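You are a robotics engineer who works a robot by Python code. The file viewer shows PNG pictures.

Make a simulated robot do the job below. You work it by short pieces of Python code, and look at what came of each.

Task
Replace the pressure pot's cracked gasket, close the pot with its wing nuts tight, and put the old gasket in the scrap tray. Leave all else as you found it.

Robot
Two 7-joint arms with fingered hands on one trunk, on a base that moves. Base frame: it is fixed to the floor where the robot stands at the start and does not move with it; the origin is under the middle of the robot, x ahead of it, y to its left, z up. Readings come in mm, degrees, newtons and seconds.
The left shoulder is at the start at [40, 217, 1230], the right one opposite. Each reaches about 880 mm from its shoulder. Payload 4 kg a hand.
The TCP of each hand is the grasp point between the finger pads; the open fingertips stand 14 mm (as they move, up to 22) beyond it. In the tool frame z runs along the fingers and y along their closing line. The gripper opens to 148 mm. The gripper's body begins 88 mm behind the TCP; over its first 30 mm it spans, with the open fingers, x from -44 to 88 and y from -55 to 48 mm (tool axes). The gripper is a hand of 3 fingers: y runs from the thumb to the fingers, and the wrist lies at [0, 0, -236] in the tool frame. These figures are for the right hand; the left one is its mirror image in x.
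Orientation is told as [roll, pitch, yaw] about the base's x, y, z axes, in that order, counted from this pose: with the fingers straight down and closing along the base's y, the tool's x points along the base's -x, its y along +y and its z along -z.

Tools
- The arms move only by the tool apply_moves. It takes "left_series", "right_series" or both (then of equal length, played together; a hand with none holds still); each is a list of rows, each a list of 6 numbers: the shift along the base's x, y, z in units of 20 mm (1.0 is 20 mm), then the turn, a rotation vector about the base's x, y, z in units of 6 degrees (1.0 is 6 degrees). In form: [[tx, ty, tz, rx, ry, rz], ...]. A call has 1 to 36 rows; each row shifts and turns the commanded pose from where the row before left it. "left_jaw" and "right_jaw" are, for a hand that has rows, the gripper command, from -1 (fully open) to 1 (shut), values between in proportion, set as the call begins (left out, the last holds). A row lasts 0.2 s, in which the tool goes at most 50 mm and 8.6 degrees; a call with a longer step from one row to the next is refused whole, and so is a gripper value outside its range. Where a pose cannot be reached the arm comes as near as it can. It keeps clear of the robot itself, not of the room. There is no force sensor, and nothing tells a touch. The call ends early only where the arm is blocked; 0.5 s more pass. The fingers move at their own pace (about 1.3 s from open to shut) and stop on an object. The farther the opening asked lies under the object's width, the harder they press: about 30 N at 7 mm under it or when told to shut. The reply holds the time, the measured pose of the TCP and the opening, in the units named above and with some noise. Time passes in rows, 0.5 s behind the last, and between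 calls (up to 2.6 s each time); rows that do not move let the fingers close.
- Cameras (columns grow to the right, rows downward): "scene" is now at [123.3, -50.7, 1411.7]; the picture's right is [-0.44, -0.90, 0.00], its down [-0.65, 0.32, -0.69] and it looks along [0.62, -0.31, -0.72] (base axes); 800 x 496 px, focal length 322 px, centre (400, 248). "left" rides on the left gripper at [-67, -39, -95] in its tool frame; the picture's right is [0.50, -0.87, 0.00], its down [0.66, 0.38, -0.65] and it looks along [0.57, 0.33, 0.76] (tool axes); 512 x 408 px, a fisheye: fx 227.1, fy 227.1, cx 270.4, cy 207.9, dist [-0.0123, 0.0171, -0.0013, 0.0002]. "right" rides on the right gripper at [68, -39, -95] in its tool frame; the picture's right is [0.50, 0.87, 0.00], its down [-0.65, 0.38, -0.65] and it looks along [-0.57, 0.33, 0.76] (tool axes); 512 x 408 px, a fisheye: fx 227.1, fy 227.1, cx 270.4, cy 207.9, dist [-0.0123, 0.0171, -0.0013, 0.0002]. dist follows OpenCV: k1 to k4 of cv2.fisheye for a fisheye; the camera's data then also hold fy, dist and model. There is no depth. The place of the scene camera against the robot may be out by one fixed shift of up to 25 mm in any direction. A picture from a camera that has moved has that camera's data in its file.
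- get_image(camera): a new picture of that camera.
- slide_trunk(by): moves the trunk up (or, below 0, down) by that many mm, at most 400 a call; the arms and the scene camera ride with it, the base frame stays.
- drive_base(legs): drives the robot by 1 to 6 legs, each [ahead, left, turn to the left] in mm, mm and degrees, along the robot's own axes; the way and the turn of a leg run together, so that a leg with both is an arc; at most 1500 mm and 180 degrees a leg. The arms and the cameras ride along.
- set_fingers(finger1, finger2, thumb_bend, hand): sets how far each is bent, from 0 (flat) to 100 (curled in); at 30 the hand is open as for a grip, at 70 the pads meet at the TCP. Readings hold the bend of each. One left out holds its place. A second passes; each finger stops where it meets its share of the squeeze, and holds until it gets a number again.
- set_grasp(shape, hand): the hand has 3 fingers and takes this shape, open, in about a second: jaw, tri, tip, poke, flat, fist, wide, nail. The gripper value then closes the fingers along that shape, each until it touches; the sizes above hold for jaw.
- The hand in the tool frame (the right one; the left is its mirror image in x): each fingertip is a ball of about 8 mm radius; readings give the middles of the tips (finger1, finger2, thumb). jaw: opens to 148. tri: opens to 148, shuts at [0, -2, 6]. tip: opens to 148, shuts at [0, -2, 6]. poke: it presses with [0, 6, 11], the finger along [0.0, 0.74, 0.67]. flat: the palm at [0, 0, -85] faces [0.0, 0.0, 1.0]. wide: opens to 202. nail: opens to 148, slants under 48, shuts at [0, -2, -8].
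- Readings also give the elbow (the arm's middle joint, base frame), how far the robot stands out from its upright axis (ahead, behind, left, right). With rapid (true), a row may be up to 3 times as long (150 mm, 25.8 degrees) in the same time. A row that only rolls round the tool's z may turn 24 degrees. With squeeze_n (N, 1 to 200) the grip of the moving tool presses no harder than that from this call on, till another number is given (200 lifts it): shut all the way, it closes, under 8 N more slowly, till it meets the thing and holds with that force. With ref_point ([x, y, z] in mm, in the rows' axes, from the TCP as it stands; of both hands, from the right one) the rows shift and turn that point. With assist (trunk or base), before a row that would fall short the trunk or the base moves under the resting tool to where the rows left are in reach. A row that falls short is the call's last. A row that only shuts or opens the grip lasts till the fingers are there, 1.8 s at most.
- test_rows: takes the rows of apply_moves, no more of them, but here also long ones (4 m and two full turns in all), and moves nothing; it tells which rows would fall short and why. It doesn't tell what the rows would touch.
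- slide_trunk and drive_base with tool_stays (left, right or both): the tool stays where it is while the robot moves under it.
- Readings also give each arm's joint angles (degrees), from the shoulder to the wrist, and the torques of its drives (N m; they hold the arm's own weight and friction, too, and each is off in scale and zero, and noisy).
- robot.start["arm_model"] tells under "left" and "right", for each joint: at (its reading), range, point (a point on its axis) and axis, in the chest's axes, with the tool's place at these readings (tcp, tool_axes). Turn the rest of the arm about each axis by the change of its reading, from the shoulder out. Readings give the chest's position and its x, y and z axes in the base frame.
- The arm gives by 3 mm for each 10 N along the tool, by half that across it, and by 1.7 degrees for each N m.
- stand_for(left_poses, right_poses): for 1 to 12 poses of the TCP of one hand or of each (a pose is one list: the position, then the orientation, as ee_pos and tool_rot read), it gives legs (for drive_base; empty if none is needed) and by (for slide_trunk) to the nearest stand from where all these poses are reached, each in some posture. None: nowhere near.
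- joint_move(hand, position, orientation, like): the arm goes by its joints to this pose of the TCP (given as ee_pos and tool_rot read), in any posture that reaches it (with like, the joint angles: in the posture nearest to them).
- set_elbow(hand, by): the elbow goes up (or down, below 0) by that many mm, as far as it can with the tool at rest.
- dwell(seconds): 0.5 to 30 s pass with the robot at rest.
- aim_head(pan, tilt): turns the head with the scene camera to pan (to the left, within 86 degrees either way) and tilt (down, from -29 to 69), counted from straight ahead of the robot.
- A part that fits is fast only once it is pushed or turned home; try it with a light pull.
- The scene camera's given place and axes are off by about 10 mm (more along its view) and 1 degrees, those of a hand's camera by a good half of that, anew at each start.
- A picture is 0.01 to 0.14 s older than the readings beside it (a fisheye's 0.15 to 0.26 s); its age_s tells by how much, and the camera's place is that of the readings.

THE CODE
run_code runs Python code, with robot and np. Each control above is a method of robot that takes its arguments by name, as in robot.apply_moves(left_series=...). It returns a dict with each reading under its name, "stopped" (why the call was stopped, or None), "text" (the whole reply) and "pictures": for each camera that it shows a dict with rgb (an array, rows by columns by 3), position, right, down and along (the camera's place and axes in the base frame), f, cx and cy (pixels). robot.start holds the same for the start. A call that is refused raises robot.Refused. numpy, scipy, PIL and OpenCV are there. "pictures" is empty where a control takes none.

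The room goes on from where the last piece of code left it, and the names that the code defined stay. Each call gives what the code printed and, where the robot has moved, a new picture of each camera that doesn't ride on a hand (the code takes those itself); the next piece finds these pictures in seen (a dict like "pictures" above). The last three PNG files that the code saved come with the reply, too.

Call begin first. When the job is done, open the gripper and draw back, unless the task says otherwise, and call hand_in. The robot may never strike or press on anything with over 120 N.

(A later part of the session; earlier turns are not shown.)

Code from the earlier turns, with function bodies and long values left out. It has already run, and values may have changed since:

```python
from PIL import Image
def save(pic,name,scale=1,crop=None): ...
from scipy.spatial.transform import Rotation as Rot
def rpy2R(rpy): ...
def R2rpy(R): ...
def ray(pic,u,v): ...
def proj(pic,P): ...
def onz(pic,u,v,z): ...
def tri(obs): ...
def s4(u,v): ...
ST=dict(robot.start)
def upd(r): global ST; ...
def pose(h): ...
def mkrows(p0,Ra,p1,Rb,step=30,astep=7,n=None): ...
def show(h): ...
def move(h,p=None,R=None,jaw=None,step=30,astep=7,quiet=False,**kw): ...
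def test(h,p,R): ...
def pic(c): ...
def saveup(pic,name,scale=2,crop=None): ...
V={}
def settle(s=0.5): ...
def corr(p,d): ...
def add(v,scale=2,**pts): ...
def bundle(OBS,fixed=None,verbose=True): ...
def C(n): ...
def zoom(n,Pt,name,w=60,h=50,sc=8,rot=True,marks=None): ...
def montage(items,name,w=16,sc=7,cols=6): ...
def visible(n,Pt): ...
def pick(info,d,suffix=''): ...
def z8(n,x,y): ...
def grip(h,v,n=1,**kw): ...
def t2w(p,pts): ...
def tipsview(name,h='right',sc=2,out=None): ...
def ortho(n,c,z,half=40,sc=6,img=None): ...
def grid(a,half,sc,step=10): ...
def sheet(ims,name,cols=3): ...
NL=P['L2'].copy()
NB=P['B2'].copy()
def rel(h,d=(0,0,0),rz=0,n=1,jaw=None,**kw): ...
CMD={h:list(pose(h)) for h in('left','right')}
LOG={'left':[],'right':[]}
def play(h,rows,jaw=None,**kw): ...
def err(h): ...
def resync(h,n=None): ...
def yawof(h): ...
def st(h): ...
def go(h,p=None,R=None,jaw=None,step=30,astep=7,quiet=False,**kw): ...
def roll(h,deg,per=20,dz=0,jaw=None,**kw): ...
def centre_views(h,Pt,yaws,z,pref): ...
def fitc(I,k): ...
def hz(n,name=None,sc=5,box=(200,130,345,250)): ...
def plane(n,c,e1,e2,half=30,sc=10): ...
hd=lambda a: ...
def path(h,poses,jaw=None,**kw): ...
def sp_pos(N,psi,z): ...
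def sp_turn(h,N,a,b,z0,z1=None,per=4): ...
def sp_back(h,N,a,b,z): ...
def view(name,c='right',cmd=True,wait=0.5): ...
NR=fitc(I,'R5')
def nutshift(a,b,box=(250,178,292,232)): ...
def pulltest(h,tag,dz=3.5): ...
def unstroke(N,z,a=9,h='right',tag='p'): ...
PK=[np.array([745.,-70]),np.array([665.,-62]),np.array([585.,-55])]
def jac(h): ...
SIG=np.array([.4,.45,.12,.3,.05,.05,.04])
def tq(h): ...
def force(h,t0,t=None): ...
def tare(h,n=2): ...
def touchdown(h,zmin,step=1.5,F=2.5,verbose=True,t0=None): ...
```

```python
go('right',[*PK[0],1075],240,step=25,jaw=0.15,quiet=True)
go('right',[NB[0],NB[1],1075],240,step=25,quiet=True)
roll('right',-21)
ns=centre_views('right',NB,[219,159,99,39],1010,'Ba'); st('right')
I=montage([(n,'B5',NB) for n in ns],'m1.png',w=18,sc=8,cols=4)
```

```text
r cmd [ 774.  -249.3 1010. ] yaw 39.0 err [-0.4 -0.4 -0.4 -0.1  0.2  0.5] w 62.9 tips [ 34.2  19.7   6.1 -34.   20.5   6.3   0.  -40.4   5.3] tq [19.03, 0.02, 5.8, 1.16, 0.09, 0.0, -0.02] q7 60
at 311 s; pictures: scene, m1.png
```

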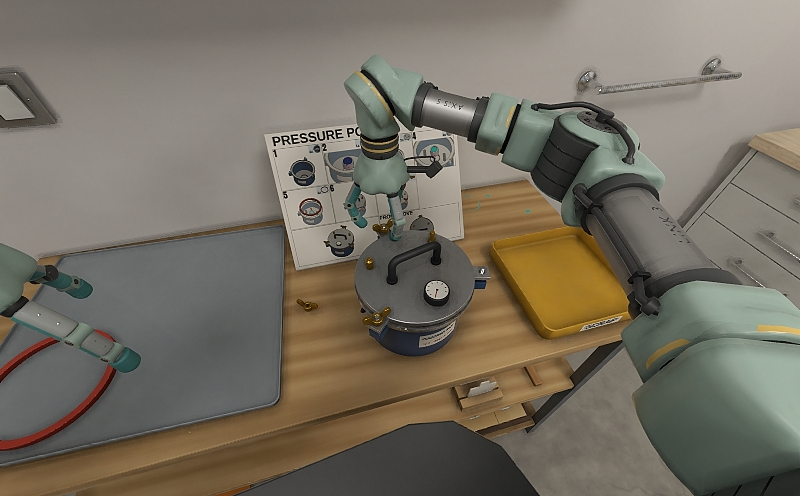

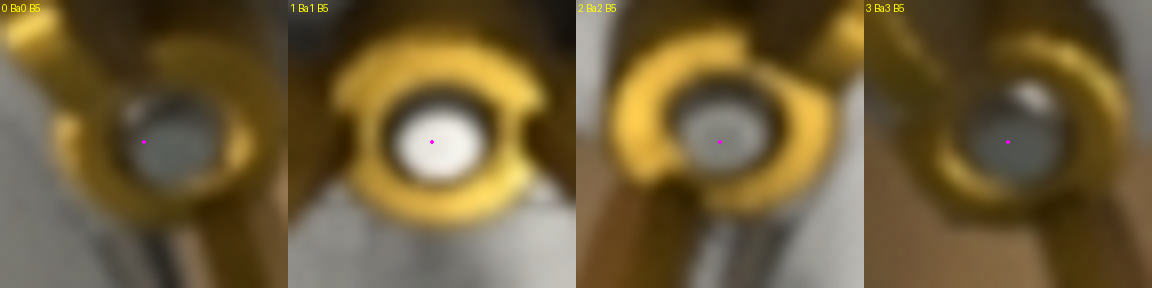

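```python
pick(I,{0:(174,152),1:(440,145),2:(723,135),3:(1018,149)})
NB=fitc(I,'B5')
def loosen(N,zc,tag):
    h='right'
    go(h,[N[0],N[1],zc+30],39,step=12,quiet=True)
    grip(h,0.576,squeeze_n=200); settle()
    go(h,sp_pos(N,39,zc+30),39,quiet=True); go(h,sp_pos(N,39,zc),39,step=8)
    view(tag+'0'); sp_turn(h,N,39,70,zc); a=70; ims=[hz(tag+'0',sc=2,box=(200,125,360,265))]
    for i in range(7):
        sp_turn(h,N,a,a+5,zc,per=2.5); a+=5; print(a,tq(h)[4:],np.array(ST[h+'_fingertips']).ravel()[:6])
        view(tag+str(i+1),wait=0); ims.append(hz(tag+str(i+1),sc=2,box=(200,125,360,265)))
        if abs(tq(h)[6])>0.8: break
    sheet(ims,'g.png',4); return a
a=loosen(NB,999.5,'hb')
```

```text
tri (array([ 774.6, -250. ,  990.7]), [1.5, 0.2, 0.5, 1.5])
fit [774.74, -249.45, 990.61, 1.02] [-0.8 -0.7  1.1 -0.5  0.5  1.  -0.8  0.2]
right jaw 0.576 w 30.8 bend [63.0, 63.0, 62.0] tips [[18.2, 10.8, 4.9], [-18.3, 11.0, 4.5], [-0.4, -22.1, 5.9]]
r cmd [ 782.2 -258.6  999.5] yaw 39.0 err [-0.4  0.2 -0.2 -0.2  0.1  0.4] w 30.7 tips [ 20.1  11.1   6.  -20.5  12.8   6.6   0.  -23.1   6.3] tq [18.35, -0.2, 5.81, 1.02, 0.02, -0.05, 0.08] q7 58
75 [-0.1 -0.2  0. ] [ 21.3  12.7   5.8 -19.7  11.1   5.8]
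80 [-0.2 -0.2 -0.2] [ 20.7  14.4   7.8 -22.2  10.    5.9]
85 [-0.4 -0.3 -0.2] [ 22.   15.3   5.9 -21.1   8.6   6.1]
90 [-0.1 -0.2 -0. ] [ 18.3   3.2   2.7 -17.2  21.    6.4]
95 [ 0.1 -0.1 -0. ] [ 20.4  10.9   6.2 -20.8  12.5   6.4]
100 [0.1 0.1 0. ] [ 20.   12.8   5.5 -20.8  12.5   6.4]
105 [ 0.2 -0.1  0. ] [ 20.   12.8   5.5 -20.8  12.5   6.4]
at 325 s; pictures: scene, g.png
```

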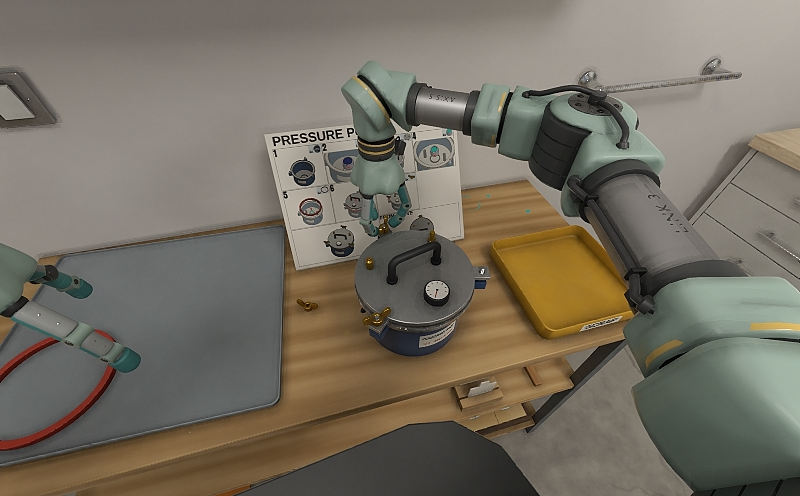

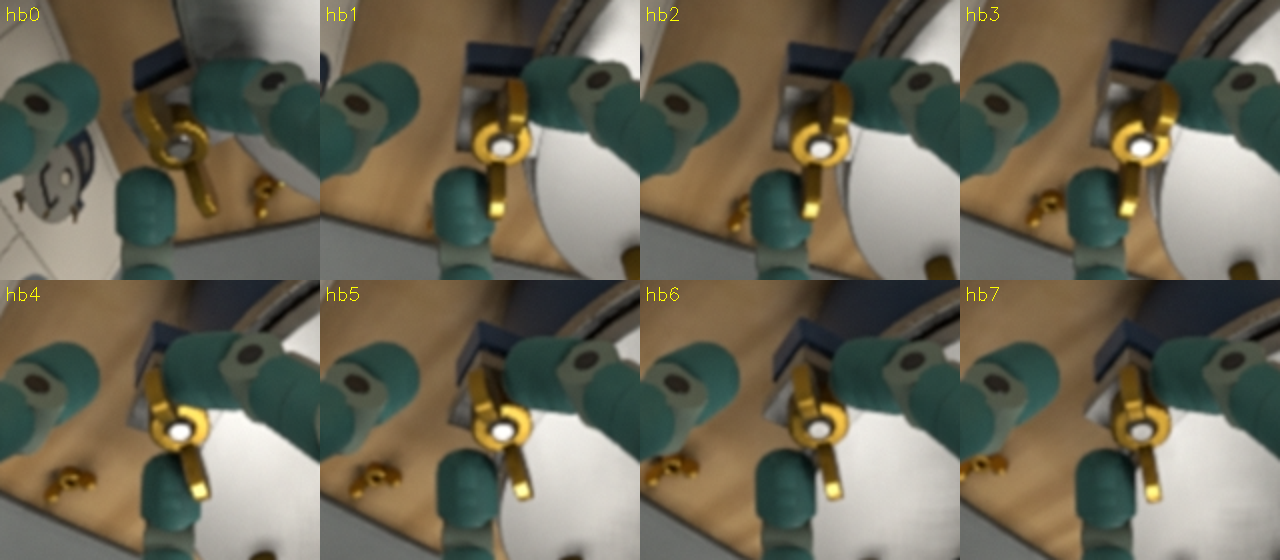

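```python
def runoff(N,zc,tag,a=105):
    h='right'
    sp_turn(h,N,a,249,zc,zc+.5,per=7); sp_turn(h,N,249,235,zc+.5,per=7)
    go(h,sp_pos(N,235,zc+30),235,step=15,quiet=True); sp_back(h,N,235,39,zc+30)
    go(h,sp_pos(N,39,zc+1),39,step=12,quiet=True)
    sp_turn(h,N,39,249,zc+1,zc+1.5,per=7); sp_turn(h,N,249,235,zc+1.5,per=7)
    go(h,sp_pos(N,235,zc+30),235,step=15,quiet=True)
    go(h,[N[0],N[1],zc+30],235,jaw=0.15,quiet=True); roll(h,93-235,per=23)
    go(h,[N[0],N[1],zc-1],93,step=8); view(tag+'s')
    grip(h,1,squeeze_n=6); roll(h,96,per=15); st(h); view(tag+'t')
    ims=[hz(tag+'s',sc=3),hz(tag+'t',sc=3)]; zz=zc-0.8
    for i in range(4):
        s=unstroke(N,zz,tag=tag+str(i),a=9); ims.append(hz(tag+'%db'%i,sc=3)); zz+=0.55
        if s[1]>-0.6 or s[2]<0.9: break
    sheet(ims,'g.png',3)
runoff(NB,999.5,'pb')
```

```text
r cmd [ 774.7 -249.4  998.5] yaw 93.0 err [0.9 0.2 0.1 0.3 0.  0.3] w 62.8 tips [ 34.   18.9   5.7 -34.4  20.3   5.    0.5 -39.    6.8] tq [18.54, -0.38, 5.71, 0.37, 0.01, -0.03, 0.05] q7 12
right jaw 1 w 16.6 bend [65.0, 65.0, 65.0] tips [[13.8, 7.7, 5.8], [-13.7, 9.7, 7.8], [0.1, -14.9, 4.9]]
r cmd [ 774.7 -249.4  998.5] yaw -171.0 err [ 0.1 -1.  -1.3 -0.1  0.7  0.1] w 15.7 tips [  8.1  12.5   5.4 -13.7   3.    5.1  -0.4 -15.3   6. ] tq [20.02, -1.36, 6.45, -1.21, -0.68, -1.3, -0.04] q7 -82
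r cmd [ 774.7 -249.4  998.7] yaw -171.0 err [-1.2  2.7  0.2  0.5  0.2  0.3] w 17.9 tips [ 18.1   9.4   3.2 -14.1   2.7   4.5   1.3 -10.2   4.5] tq [20.15, 2.64, 4.53, -2.36, -1.75, -0.78, -0.03] q7 -81
pb0 shift (-0.25, -3.0, 0.61) err [-1.9  2.1 -2.5] dq [ 1.6 -0.9  1.1  0.4  0.4] tips [ 17.8   7.7   2.6 -13.2   6.7   6.1   0.  -13.5   4.9]
at 365 s; pictures: scene, g.png
```

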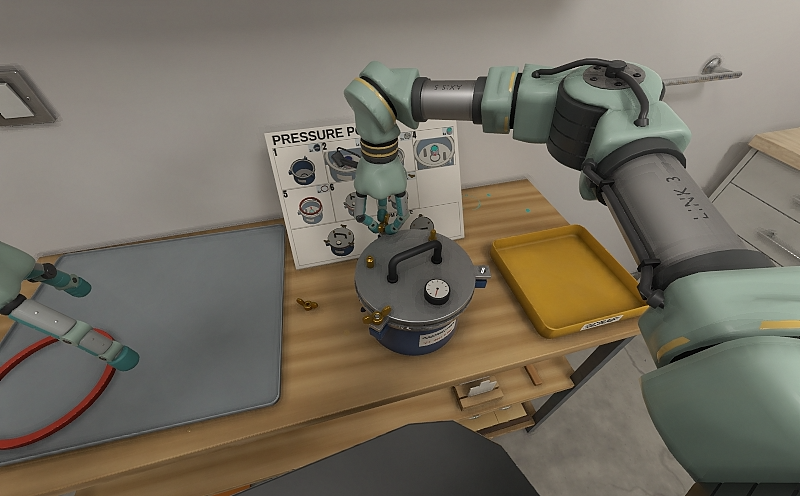

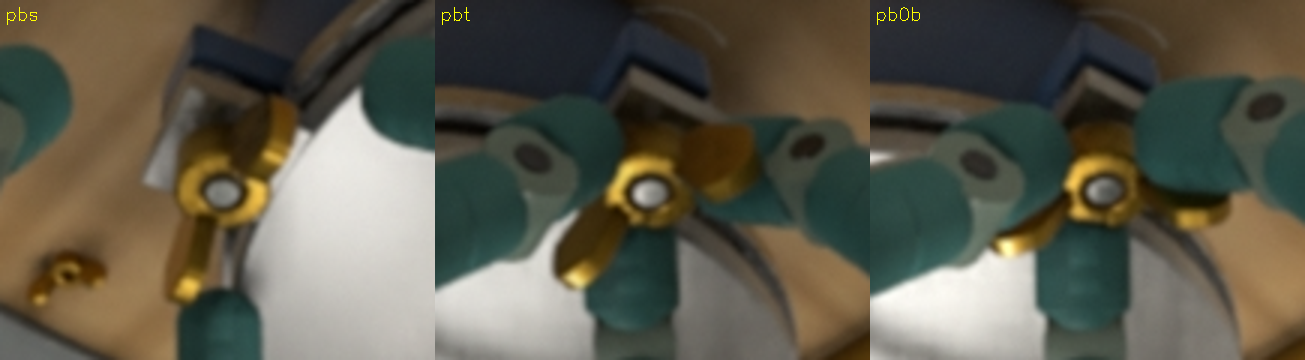

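```python
grip('right',0.15); rel('right',(0,0,9),n=2)
ns=centre_views('right',NB,[189,129,69,9],1011,'Bb'); st('right')
I=montage([(n,'B6',NB) for n in ns],'m1.png',w=18,sc=8,cols=4)
sheet([grid(ortho(n,NB,1000,35,5),35,5) for n in ns],'o.png',4)
```

```text
right jaw 0.15 w 63.5 bend [52.0, 53.0, 53.0] tips [[34.7, 20.0, 6.5], [-33.4, 18.6, 6.2], [0.2, -38.6, 5.6]]
r cmd [ 774.7 -249.4 1011. ] yaw 9.0 err [-0.4  0.2 -1.7 -0.1  0.1  0.4] w 63.3 tips [ 34.7  20.    6.5 -33.4  18.6   6.2   0.2 -38.6   5.6] tq [18.96, -0.12, 5.68, 1.12, 0.11, 0.01, -0.02] q7 90
at 373 s; pictures: scene, m1.png, o.png
```

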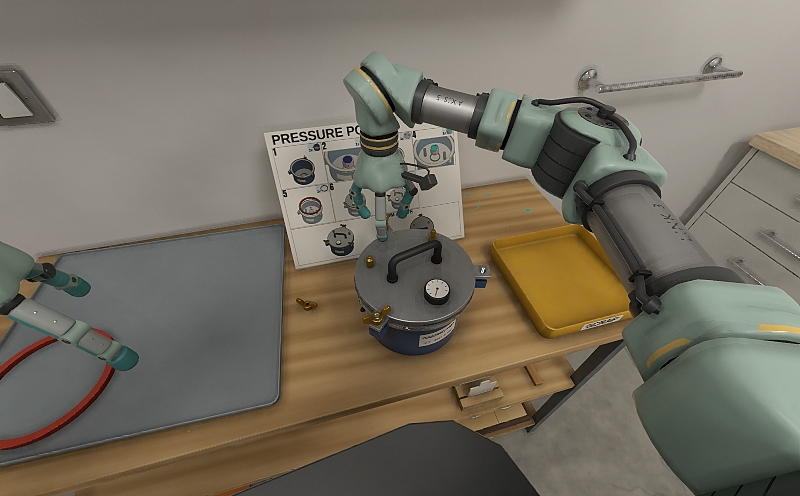

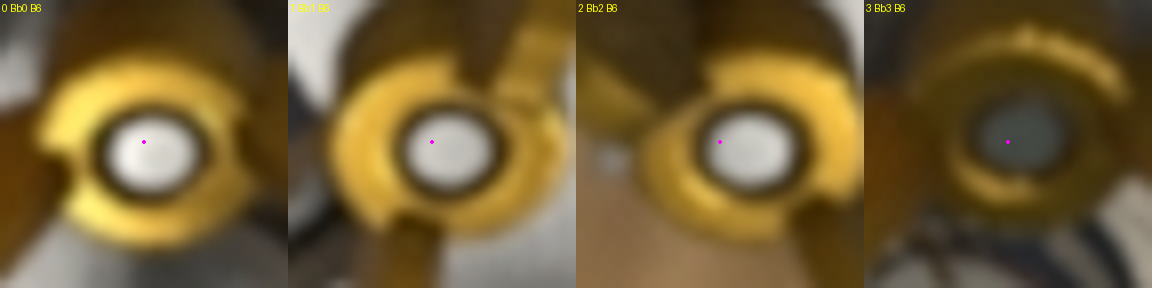

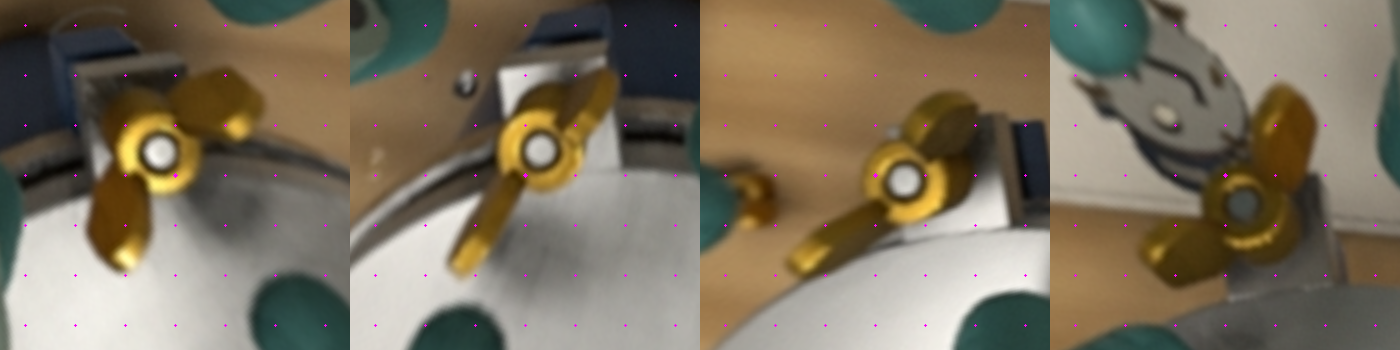

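```python
pick(I,{0:(151,154),1:(449,151),2:(750,149),3:(1021,136)})
print(fitc(I,'B6')); NB=np.array([774.3,-249.8,990.6])
def yawc(h):
    y=yawof(h)%360; return y-360 if y>300 else y
def sp_stroke(N,a,b,z,h='right',up=30):
    # from above: come down at yaw a, turn to b, back off, rise
    s=np.sign(b-a)
    roll(h,a-yawc(h),per=23) if abs(a-yawc(h))>0.5 else None
    go(h,sp_pos(N,a,z+up),a,quiet=True); go(h,sp_pos(N,a,z),a,step=12,quiet=True)
    sp_turn(h,N,a,b,z,z+1.25*(b-a-30*s)/360,per=7); z=CMD[h][0][2]
    view('last',wait=0); t=tq(h)
    sp_turn(h,N,b,b-14*s,z,per=7)
    go(h,sp_pos(N,b-14*s,z+up),b-14*s,step=15,quiet=True); return t
go('right',[NB[0],NB[1],1032],9,step=12,quiet=True)
grip('right',0.576,squeeze_n=200); settle()
ims=[]
print(sp_stroke(NB,81,249,1001.3)); ims.append(hz('last',sc=3))   # nut -> 273 : 714 deg
print(sp_stroke(NB,39,249,1002)); ims.append(hz('last',sc=3))     # 894
print(sp_stroke(NB,39,189,1002.5)); ims.append(hz('last',sc=3))   # heading 213: 1014
go('right',[NB[0],NB[1],1033],175,jaw=0.15,quiet=True); roll('right',33-175,per=23)
go('right',[NB[0],NB[1],1000.3],33,step=8); view('g0'); ims.append(hz('g0',sc=3))
sheet(ims,'g.png',2)
```

```text
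tri (array([ 773.4, -250. ,  991.2]), [1.0, 0.5, 1.0, 0.7])
fit [773.81, -249.67, 991.2, 0.88] [-0.1  0.1  0.2  0.4 -0.7 -0.5  0.5  0.1]
[ 773.8 -249.7  991.2]
right jaw 0.576 w 30.2 bend [64.0, 65.0, 62.0] tips [[17.9, 9.3, 4.7], [-15.9, 10.3, 5.1], [-0.8, -21.8, 4.6]]
[18.7 -1.4  5.6 -0.   0.5  0.2 -0. ]
[18.9 -1.2  5.8 -0.9  0.3  0.  -0. ]
[18.4 -0.3  5.6 -0.1  0.3  0.1  0. ]
r cmd [ 774.3 -249.8 1000.3] yaw 33.0 err [ 0.5 -0.6 -1.3  0.1 -0.2  0. ] w 63.0 tips [ 34.6  19.9   6.2 -34.   20.    6.4   0.8 -40.4   5.8] tq [18.3, 0.25, 5.97, 0.81, 0.0, -0.05, 0.08] q7 72
at 414 s; pictures: scene, g.png
```

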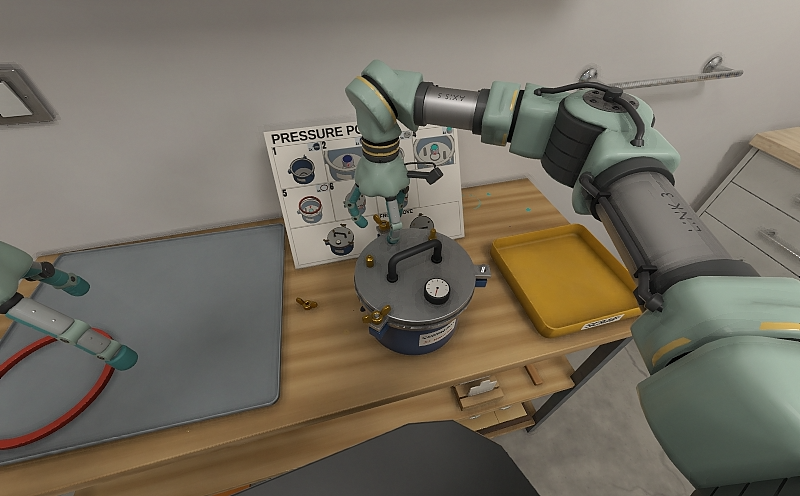

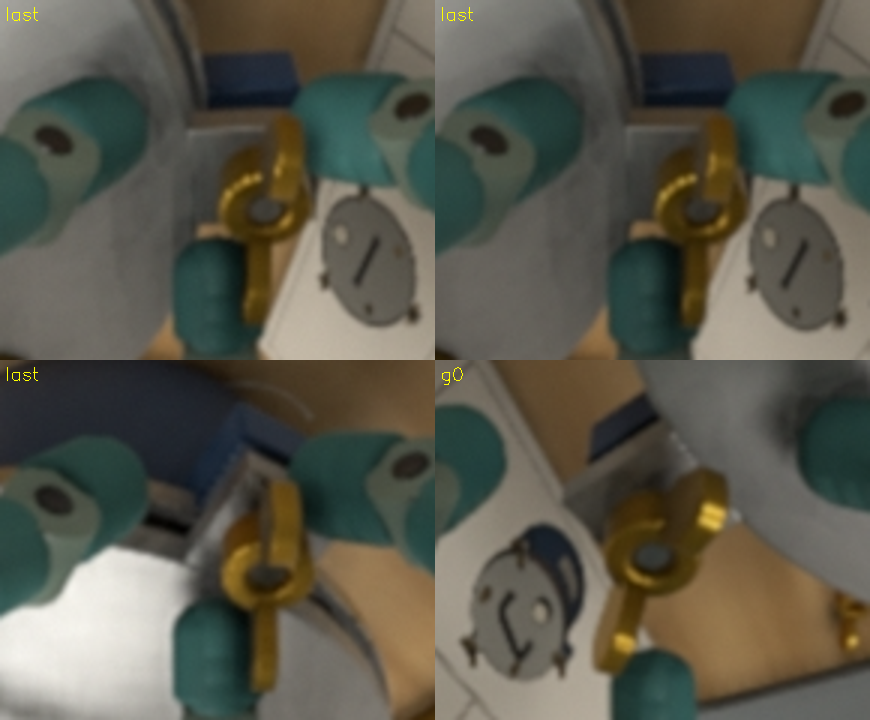

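```python
def takeoff(tag,deg=130):
    h='right'
    grip(h,1,squeeze_n=7); view(tag+'g'); ims=[hz(tag+'g',sc=3)]
    roll(h,deg,per=8,dz=0.8); st(h)
    for i in range(5):
        s=pulltest(h,tag+str(i),dz=3); ims.append(hz(tag+'%db'%i,sc=3))
        if s[1]<-1.2: print('held?'); break
    sheet(ims,'g.png',3)
takeoff('qb')
```

```text
right jaw 1 w 15.3 bend [66.0, 65.0, 65.0] tips [[12.2, 7.2, 5.3], [-14.0, 9.8, 7.7], [0.0, -16.0, 6.0]]
r cmd [ 774.3 -249.8 1001.1] yaw 163.0 err [ 2.3 -1.9 -3.3 -0.   0.2  0.3] w 15.5 tips [ 13.9   7.4   5.9 -11.9   8.    6.5   0.  -16.    6. ] tq [20.03, -1.64, 6.45, -0.95, 0.01, -0.54, 0.0] q7 -55
qb0 shift (-0.5, -1.0, 0.92) err [ 1.3 -1.7 -3.6] dq [-0.6  1.2 -0.6 -0.1 -0. ] tips [ 13.1   6.8   4.5 -12.2   7.9   6.    0.  -16.    6. ]
qb1 shift (0.25, -0.5, 0.98) err [ 0.8  0.  -3.5] dq [-0.1  0.1  0.   0.   0. ] tips [ 13.2   7.5   7.  -12.2   7.9   6.    0.  -16.    6. ]
qb2 shift (0.75, 0.5, 0.99) err [ 1.8 -0.4 -3.5] dq [ 0.6 -0.8  0.7  0.3  0.2] tips [ 12.3   7.2   6.  -12.2   7.9   6.    0.  -16.    6. ]
qb3 shift (-0.25, -0.25, 1.0) err [ 1.2 -0.9 -2.9] dq [ 0.3 -0.2  0.2 -0.3 -0. ] tips [ 13.3   6.8   6.3 -12.2   7.9   6.    0.1 -17.3   6.4]
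qb4 shift (0.0, 0.0, 1.0) err [ 0.7  0.9 -3.2] dq [ 0.2  0.5 -0.  -0.2 -0. ] tips [ 13.3   6.8   6.3 -12.2   7.9   6.    0.1 -17.3   6.4]
at 430 s; pictures: scene, g.png
```

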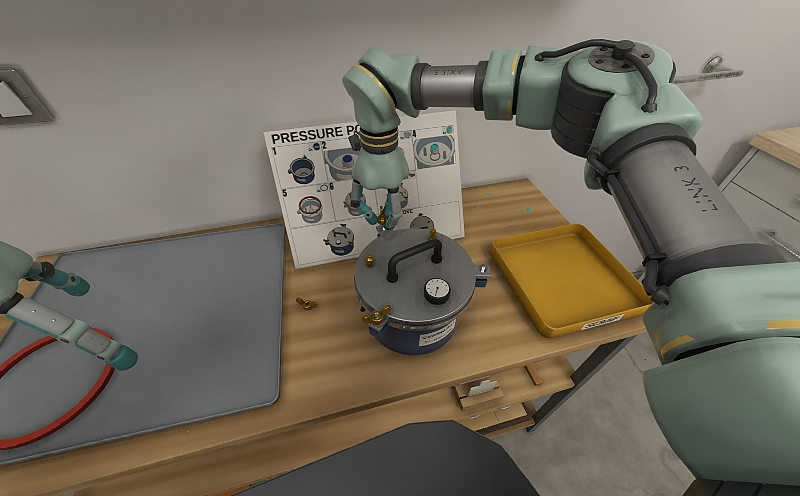

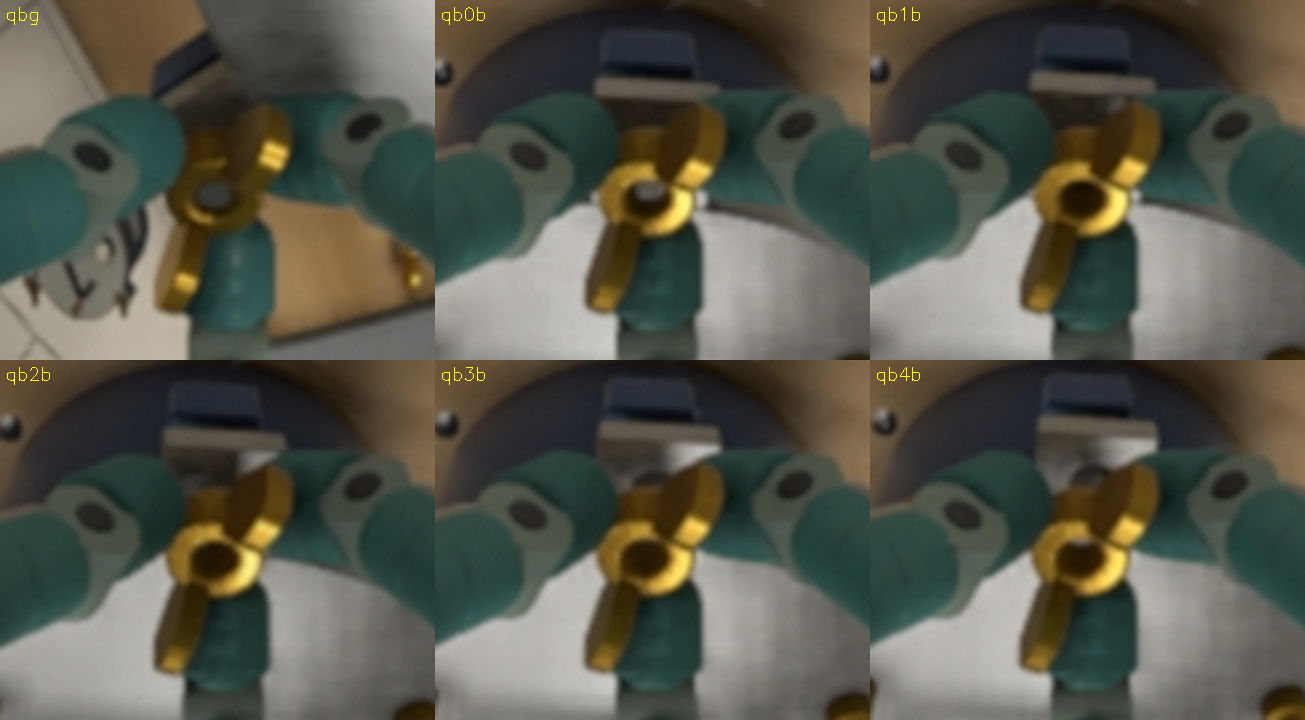

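```python
def park(xy,tag):
    h='right'
    rel(h,(0,0,15),n=2)
    go(h,[*CMD[h][0][:2],1078],yawc(h),step=15,quiet=True)
    roll(h,240-yawc(h),per=12)
    go(h,[*xy,1078],240,step=20,quiet=True)
    go(h,[*xy,885],240,step=18,quiet=True); go(h,[*xy,866],240,step=7)
    ok=touchdown(h,848,F=2.5); view(tag+'0')
    if not ok: return
    rel(h,(0,0,1.0)); print('set at',CMD[h][0])
    grip(h,0.62); grip(h,0.35); view(tag+'1')
    rel(h,(0,0,32),n=4); view(tag+'2')
    sheet([hz(tag+'0',sc=3),hz(tag+'1',sc=3),hz(tag+'2',sc=3,box=(200,100,345,220))],'g.png',3)
park(PK[1],'kb')
```

```text
r cmd [665. -62. 866.] yaw -120.0 err [ 1.2  1.1 -3.3 -0.2  0.2  0.1] w 14.9 tips [ 13.3   6.8   6.3 -12.2   7.9   6.    0.1 -17.3   6.4] tq [17.2, 0.52, 5.71, 0.9, 0.03, -0.07, 0.08] q7 -91
z 863.0 F [-0.5 -0.4  1.1] ez -2.3
z 861.5 F [-0.1 -0.3  0.9] ez -3.4
z 860.0 F [-0.5 -0.   0.8] ez -2.9
z 858.5 F [-0.5 -0.4  1.1] ez -3.6
z 857.0 F [ 0.4 -0.1  2.2] ez -1.8
z 855.5 F [0.9 0.8 4.5] ez -0.7
set at [665.  -62.  856.5]
right jaw 0.62 w 28.3 bend [66.0, 66.0, 63.0] tips [[15.1, 7.6, 3.6], [-14.8, 8.5, 4.2], [-0.3, -19.1, 5.1]]
right jaw 0.35 w 47.1 bend [58.0, 58.0, 57.0] tips [[26.9, 16.1, 4.7], [-26.2, 15.7, 5.9], [-0.1, -32.6, 6.2]]
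at 453 s; pictures: scene, g.png
```

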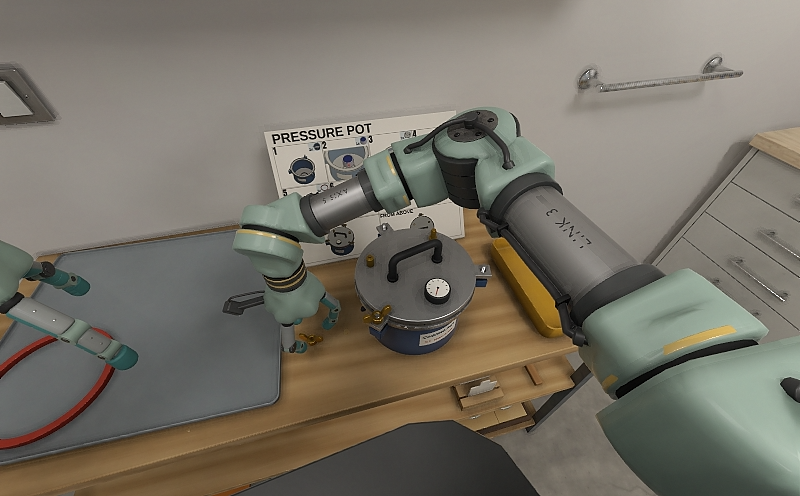

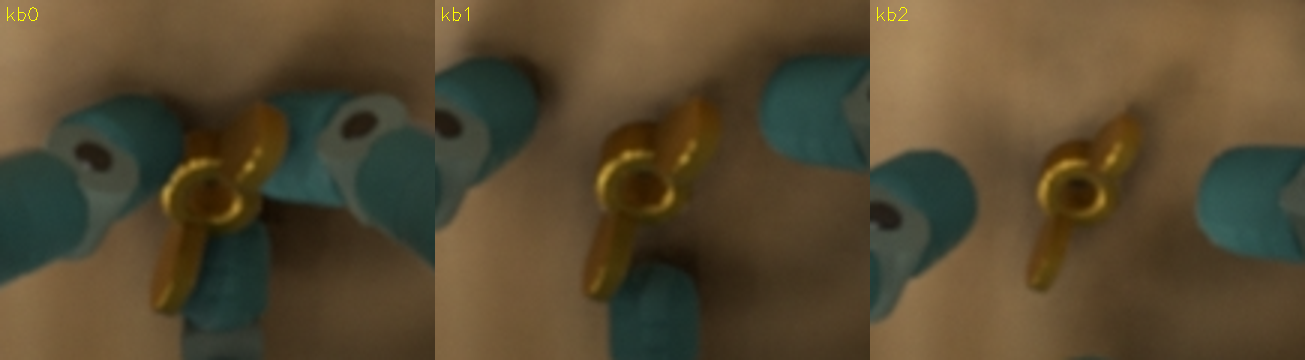

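```python
def sync(h,n=4,d=5):
    LOG[h].clear()
    for i in range(n): rel(h,(0,0,d if i%2==0 else -d))
    resync(h)
go('right',[*PK[1],1060],240,step=25,jaw=0.15,quiet=True)
go('right',[NL[0],NL[1],1060],240,step=25,quiet=True)
roll('right',-21); sync('right',6)
ns=centre_views('right',NL,[219,159,99,39],1010,'La'); st('right')
I=montage([(n,'L5',NL) for n in ns],'m1.png',w=18,sc=8,cols=4)
```

```text
resync right [0.69, -0.62, -1.93, -0.16, 0.38, 0.1]
r cmd [ 583.  -175.2 1010. ] yaw 39.0 err [ 0.7 -0.2 -0.1 -0.2  0.5  0.4] w 62.6 tips [ 33.6  19.4   6.  -34.7  19.9   6.3  -0.6 -38.8   6.3] tq [15.39, -0.25, 5.56, 0.65, 0.12, 0.03, -0.01] q7 104
at 468 s; pictures: scene, m1.png
```

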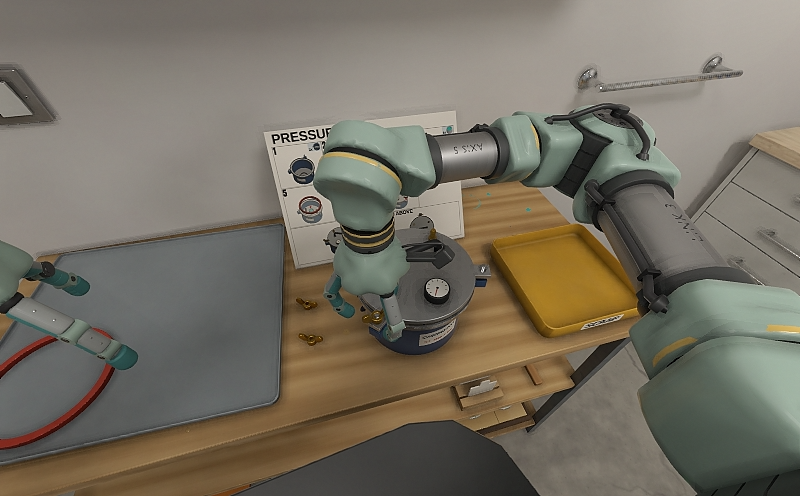

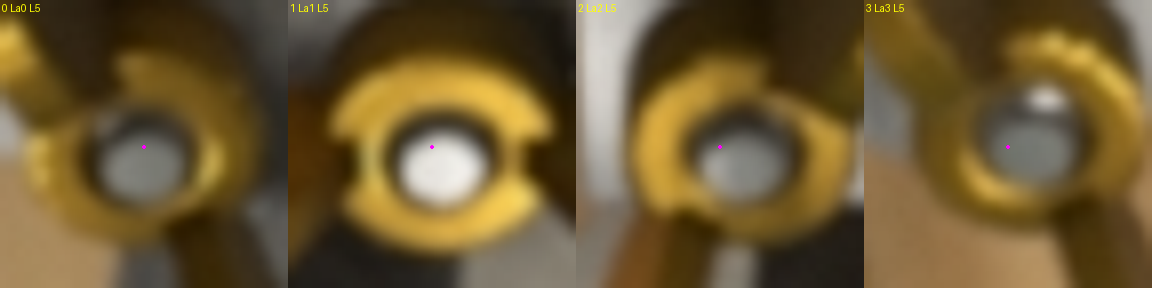

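```python
pick(I,{0:(142,167),1:(443,168),2:(742,165),3:(1031,150)})
NL=fitc(I,'L5')
a=loosen(NL,999.8,'hl')
```

```text
tri (array([ 581.8, -175.9,  990.8]), [0.7, 0.5, 0.4, 0.8])
fit [581.94, -175.51, 990.81, 0.71] [-0.  -0.2  0.   0.3  0.1 -0.2 -0.1  0.2]
right jaw 0.576 w 32.8 bend [61.0, 62.0, 61.0] tips [[21.1, 11.8, 5.9], [-20.2, 11.3, 5.6], [-0.5, -22.8, 5.2]]
r cmd [ 589.4 -184.7  999.8] yaw 39.0 err [ 0.1  0.7 -2.3 -0.2  0.5  0.4] w 32.3 tips [ 21.1  11.8   5.9 -20.2  11.3   5.6  -0.5 -25.    6.2] tq [14.48, 0.62, 5.44, 0.56, 0.0, -0.06, 0.06] q7 102
75 [ 0.1 -0.  -0. ] [ 20.2  13.3   6.  -20.8   9.7   6.5]
80 [ 0.  -0.1 -0.1] [ 20.2  13.3   6.  -20.8   9.7   6.5]
85 [ 0.1 -0.2 -0.2] [ 22.2  15.    5.  -21.4  10.6   5.9]
90 [-0.1 -0.2 -0.3] [ 21.3  12.8   6.2 -21.4  11.2   5.3]
95 [0.1 0.  0.1] [ 18.7   9.9   5.2 -20.6  11.9   6.2]
100 [0. 0. 0.] [ 20.   13.    6.  -20.6  11.9   6.2]
105 [0.2 0.1 0. ] [ 20.   13.    6.  -20.6  11.9   6.2]
at 483 s; pictures: scene, g.png
```

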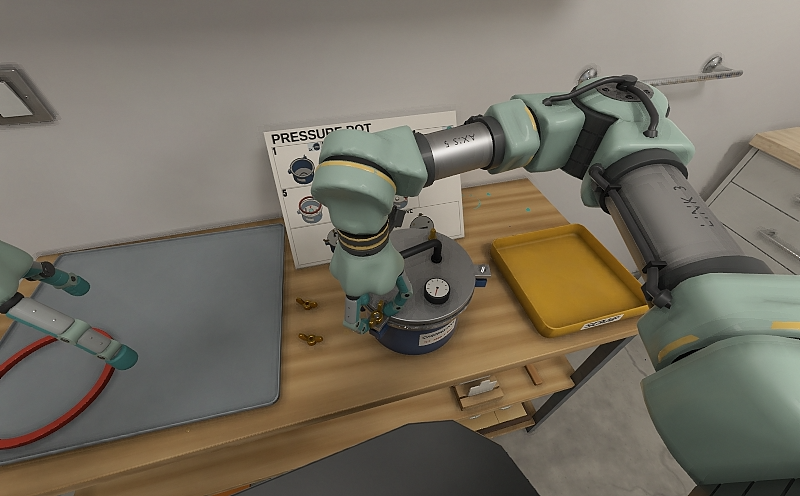

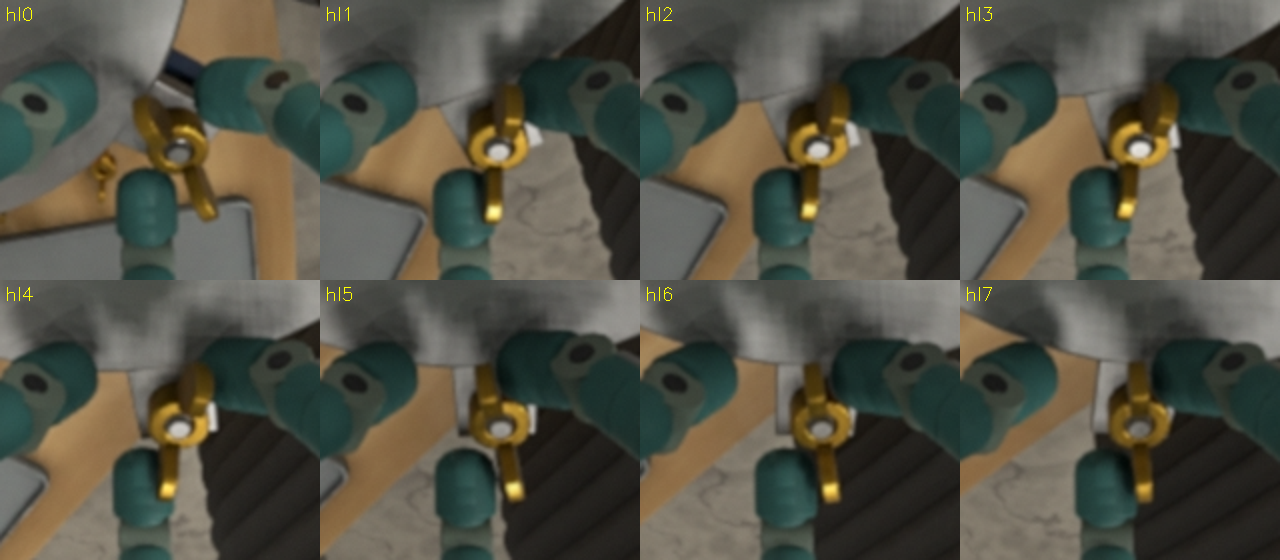

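```python
h='right'; ims=[]
sp_turn(h,NL,105,249,999.8,1000.3,per=7); sp_turn(h,NL,249,235,1000.3,per=7); go(h,sp_pos(NL,235,1030),235,step=15,quiet=True)  #174
for z,b in[(1000.5,249),(1001.1,249),(1001.7,249),(1002.3,249),(1002.8,189)]:
    t=sp_stroke(NL,39,b,z); print(t,err(h)); ims.append(hz('last',sc=3))
    if abs(t[6])>0.15: break
go('right',[NL[0],NL[1],1033],175,jaw=0.15,quiet=True); roll('right',33-175,per=23)
go('right',[NL[0],NL[1],1000.5],33,step=8); view('g0'); ims.append(hz('g0',sc=3))
sheet(ims,'g.png',3)
```

```text
[14.5 -0.8  5.2  0.   0.2  0.   0.1] [-0.2  2.  -2.6  0.1  0.2  0. ]
[13.9 -0.2  5.  -0.1  0.  -0.1 -0. ] [ 1.6  1.2 -1.1  0.2 -0.1  0.1]
[14.7 -1.1  5.2 -0.2  0.3  0.  -0.1] [ 0.4  0.9 -2.9  0.1  0.   0.1]
[14.6 -0.7  5.1 -0.1  0.1 -0.2 -0. ] [ 1.2  2.  -3.9  0.1 -0.1  0. ]
[14.4 -0.3  5.5 -0.2 -0.  -0.3  0.1] [ 1.3  1.1 -4.2 -0.  -0.1  0.1]
r cmd [ 581.9 -175.5 1000.5] yaw 33.0 err [ 0.2  3.  -2.2 -0.   0.2  0.2] w 62.6 tips [ 33.6  20.2   5.6 -33.5  19.3   5.6   1.  -39.2   6.2] tq [14.5, -0.72, 4.72, 0.53, 0.01, -0.01, 0.08] q7 119
at 556 s; pictures: scene, g.png
```

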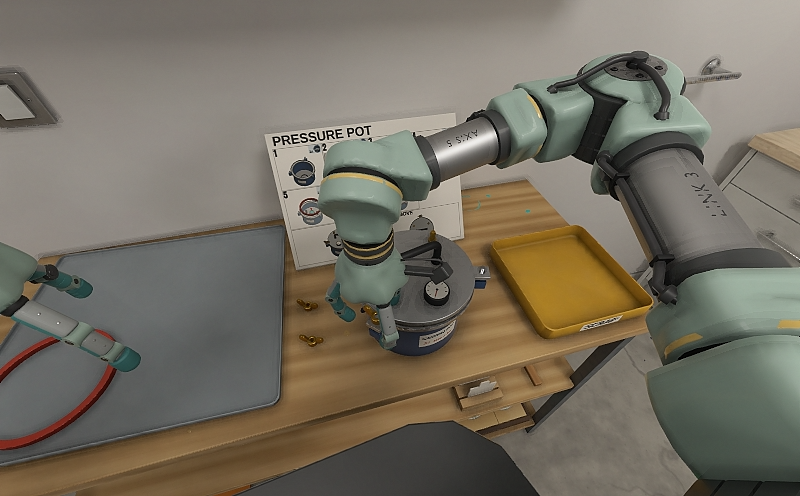

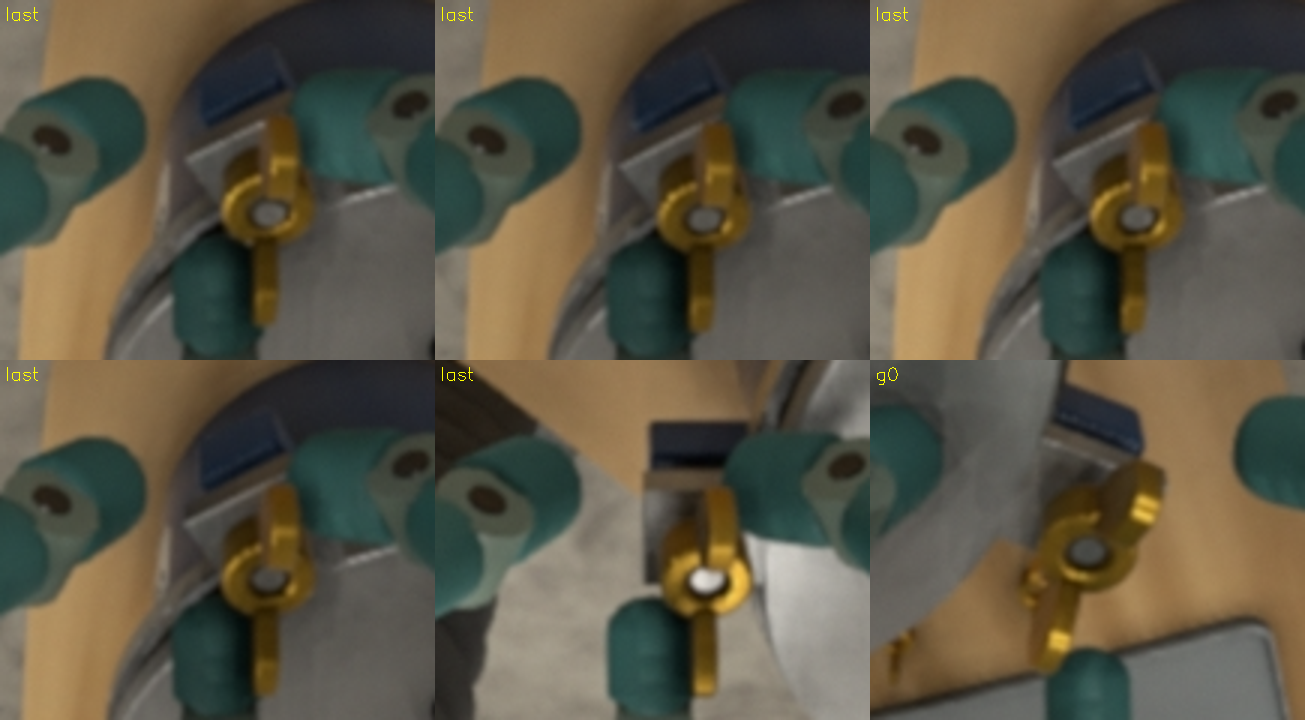

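```python
rel('right',(0,0,6)); sync('right',6,3)
go('right',[NL[0],NL[1],1000.5],33,step=8); view('g0')
I=montage([('g0','L',NL)],'m1.png',w=18,sc=8,cols=1)
takeoff('ql')
```

```text
resync right [1.01, 0.74, -3.57, 0.05, 0.29, 0.22]
r cmd [ 581.9 -175.5 1000.5] yaw 33.0 err [ 0.4  0.6 -0.7  0.1  0.3  0.2] w 62.6 tips [ 33.6  20.2   5.6 -33.5  19.3   5.6   0.6 -40.    6.2] tq [14.81, 0.12, 5.35, 0.59, 0.1, 0.03, 0.0] q7 119
right jaw 1 w 13.9 bend [67.0, 66.0, 65.0] tips [[12.2, 6.6, 5.7], [-10.8, 8.2, 7.0], [-0.2, -16.0, 5.3]]
r cmd [ 581.9 -175.5 1001.3] yaw 163.0 err [ 0.1 -1.1 -1.  -0.   0.   0.1] w 13.9 tips [ 13.2   6.2   6.2 -11.1   7.9   5.8  -0.2 -16.    5.3] tq [14.62, -1.33, 5.84, -0.29, 0.05, -0.48, 0.07] q7 -6
ql0 shift (-0.5, -1.0, 0.92) err [ 0.3  1.  -1. ] dq [ 0.6 -0.1  0.3 -0.2 -0.1] tips [ 12.8   7.    5.2 -11.1   7.9   5.8  -0.2 -16.    5.3]
ql1 shift (0.0, 0.0, 0.88) err [ 0.1  0.  -1.3] dq [0.1 0.1 0.1 0.  0.1] tips [ 12.8   7.    5.2 -11.1   7.9   5.8  -0.2 -16.    5.3]
ql2 shift (-0.75, 0.5, 0.99) err [-0.  -0.3 -0.8] dq [-0.2  0.9 -1.  -0.1 -0.1] tips [ 12.8   7.    5.2 -11.7   6.8   7.1  -0.2 -16.    5.3]
ql3 shift (0.0, 0.0, 1.0) err [ 0.3  0.9 -0.7] dq [-0.2  0.1  0.  -0.  -0. ] tips [ 12.8   7.    5.2 -10.8   6.8   6.1  -0.2 -16.    5.3]
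ql4 shift (0.0, 0.0, 1.0) err [-1.   0.7 -2. ] dq [-0.   0.4 -0.1 -0.   0. ] tips [ 12.8   7.    5.2 -10.8   6.8   6.1  -0.2 -16.    5.3]
at 578 s; pictures: scene, m1.png, g.png
```

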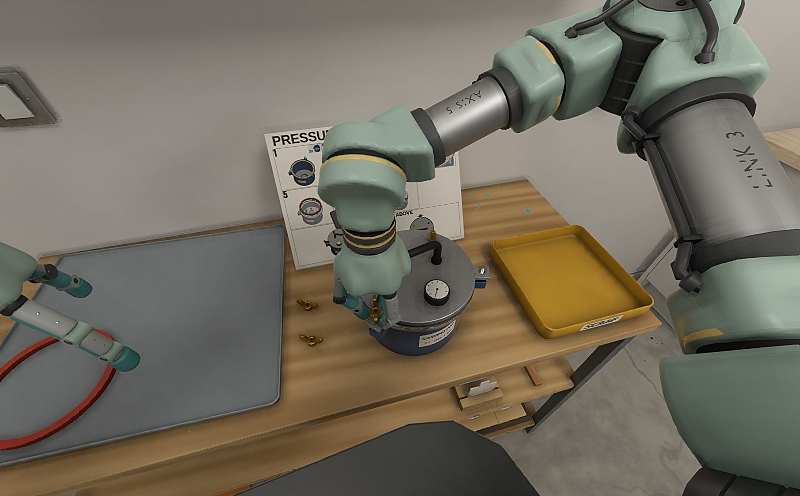

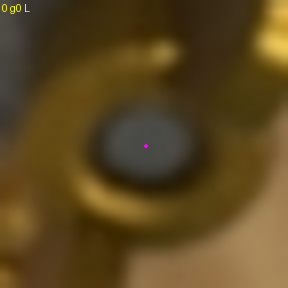

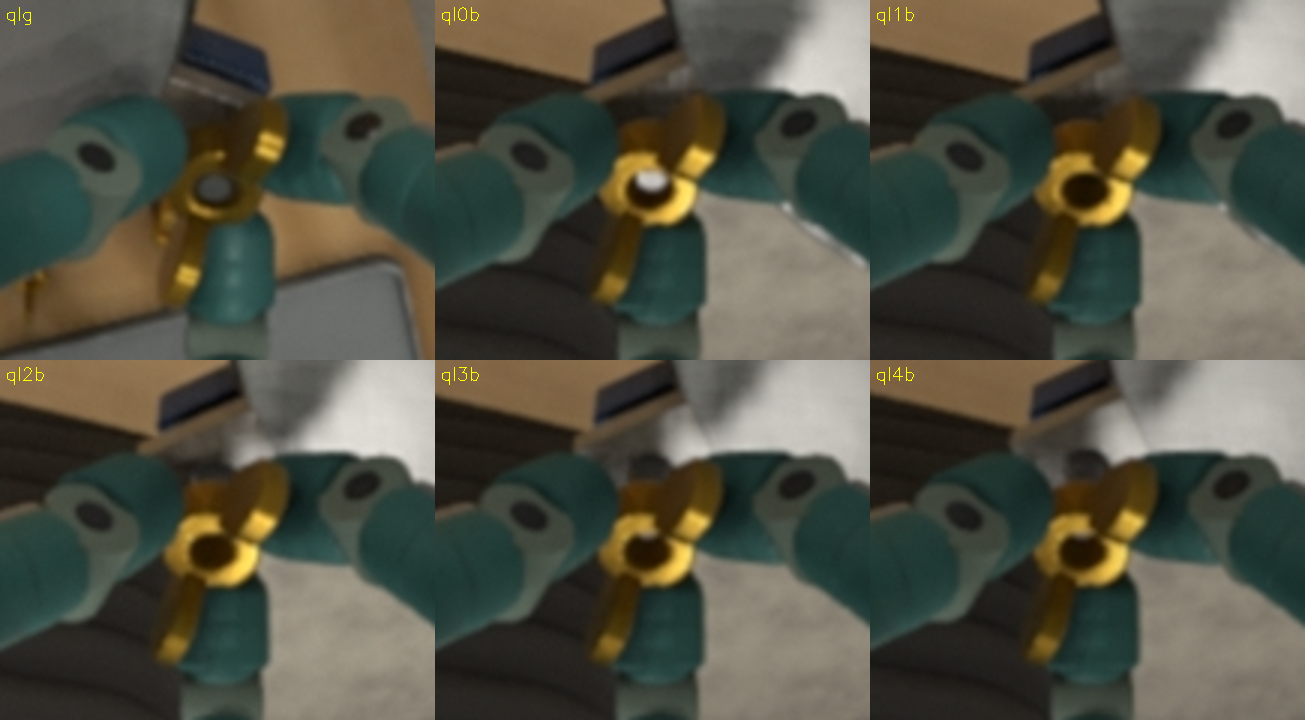

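```python
print(ST['right_elbow'],ST['right_joint angles'])
park(PK[2],'kl'); print(ST['right_elbow'],ST['right_joint angles'],err('right'))
```

```text
[547.4, -440.8, 1342.6] [111.9, 28.2, -111.9, 124.0, -103.8, 83.5, -7.0]
r cmd [585. -55. 866.] yaw -120.0 err [ 0.6  0.8 -0.6  0.2  0.2 -0.2] w 13.9 tips [ 12.7   6.6   4.3 -11.1   8.1   7.   -0.2 -16.    5.3] tq [15.67, 0.19, 5.12, 0.57, 0.02, -0.09, -0.01] q7 -68
z 863.0 F [-0.8 -0.2  1.2] ez 0.6
z 861.5 F [-0.6 -0.3  1.3] ez -0.1
z 860.0 F [-0.6 -0.4  1.2] ez 0.0
z 858.5 F [-0.6 -0.4  1.5] ez 0.0
z 857.0 F [-0.7 -0.2  1.4] ez 0.1
z 855.5 F [-0.1 -0.1  0.8] ez 0.9
z 854.0 F [-0.5 -1.4  5.6] ez 2.0
set at [585. -55. 855.]
right jaw 0.62 w 28.4 bend [62.0, 62.0, 62.0] tips [[20.0, 10.4, 6.0], [-18.5, 11.2, 6.5], [0.3, -23.8, 5.6]]
right jaw 0.35 w 50.2 bend [57.0, 57.0, 56.0] tips [[28.2, 15.8, 5.8], [-27.7, 16.5, 5.7], [-0.7, -32.8, 6.4]]
[596.2, -300.9, 1259.8] [97.1, 5.7, -118.7, 108.1, -111.9, 71.7, -68.8] [ 0.9 -0.5 -0.4  0.2  0.2 -0.1]
at 598 s; pictures: scene, g.png
```

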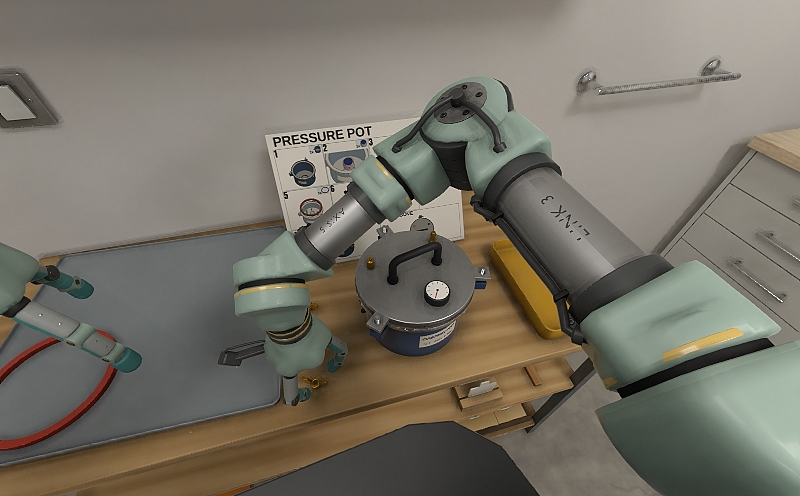

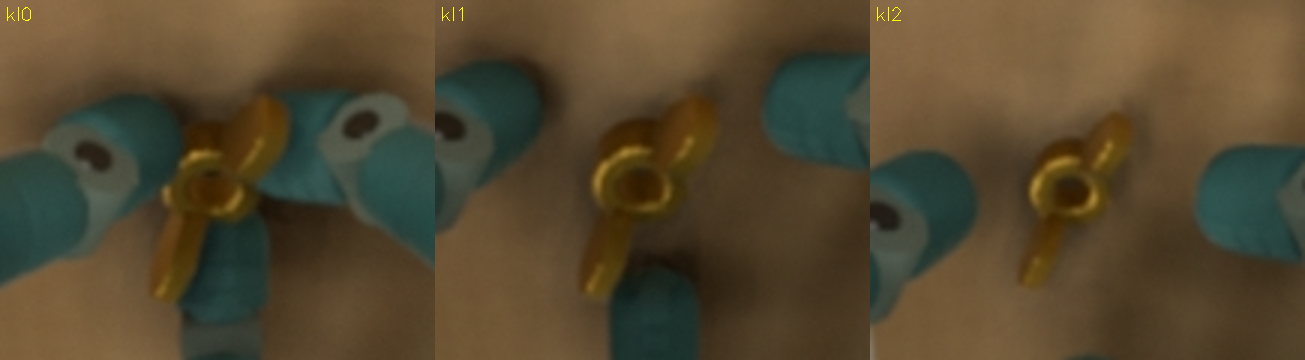

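```python
PC=(NR+NL+NB)/3; print(PC)
go('right',[*PK[2],1095],240,step=25,quiet=True)
go('right',[PC[0],PC[1],1105],200,step=25,jaw=-1,quiet=True)
upd(robot.set_elbow(hand='right',by=-80)); print(ST['right_elbow'],ST['right_joint angles'],err('right'))
sync('right',6)
view('H0'); roll('right',-71); view('H1'); roll('right',-60); view('H2'); roll('right',-60); view('H3'); print(yawof('right'))
sheet([grid(ortho(n,PC,1032,70,3),70,3) for n in['H0','H1','H2','H3']],'o.png',2)
```

```text
[ 656.6 -268.3  990.6]
[513.6, -509.9, 1306.8] [105.6, 41.5, -90.7, 107.4, -115.2, 117.2, -83.3] [ 1.8 -1.  -1.6  0.3  0.2  0.2]
resync right [0.08, 0.37, -1.2, 0.32, 0.24, 0.17]
9.166853804176647
at 615 s; pictures: scene, o.png
```

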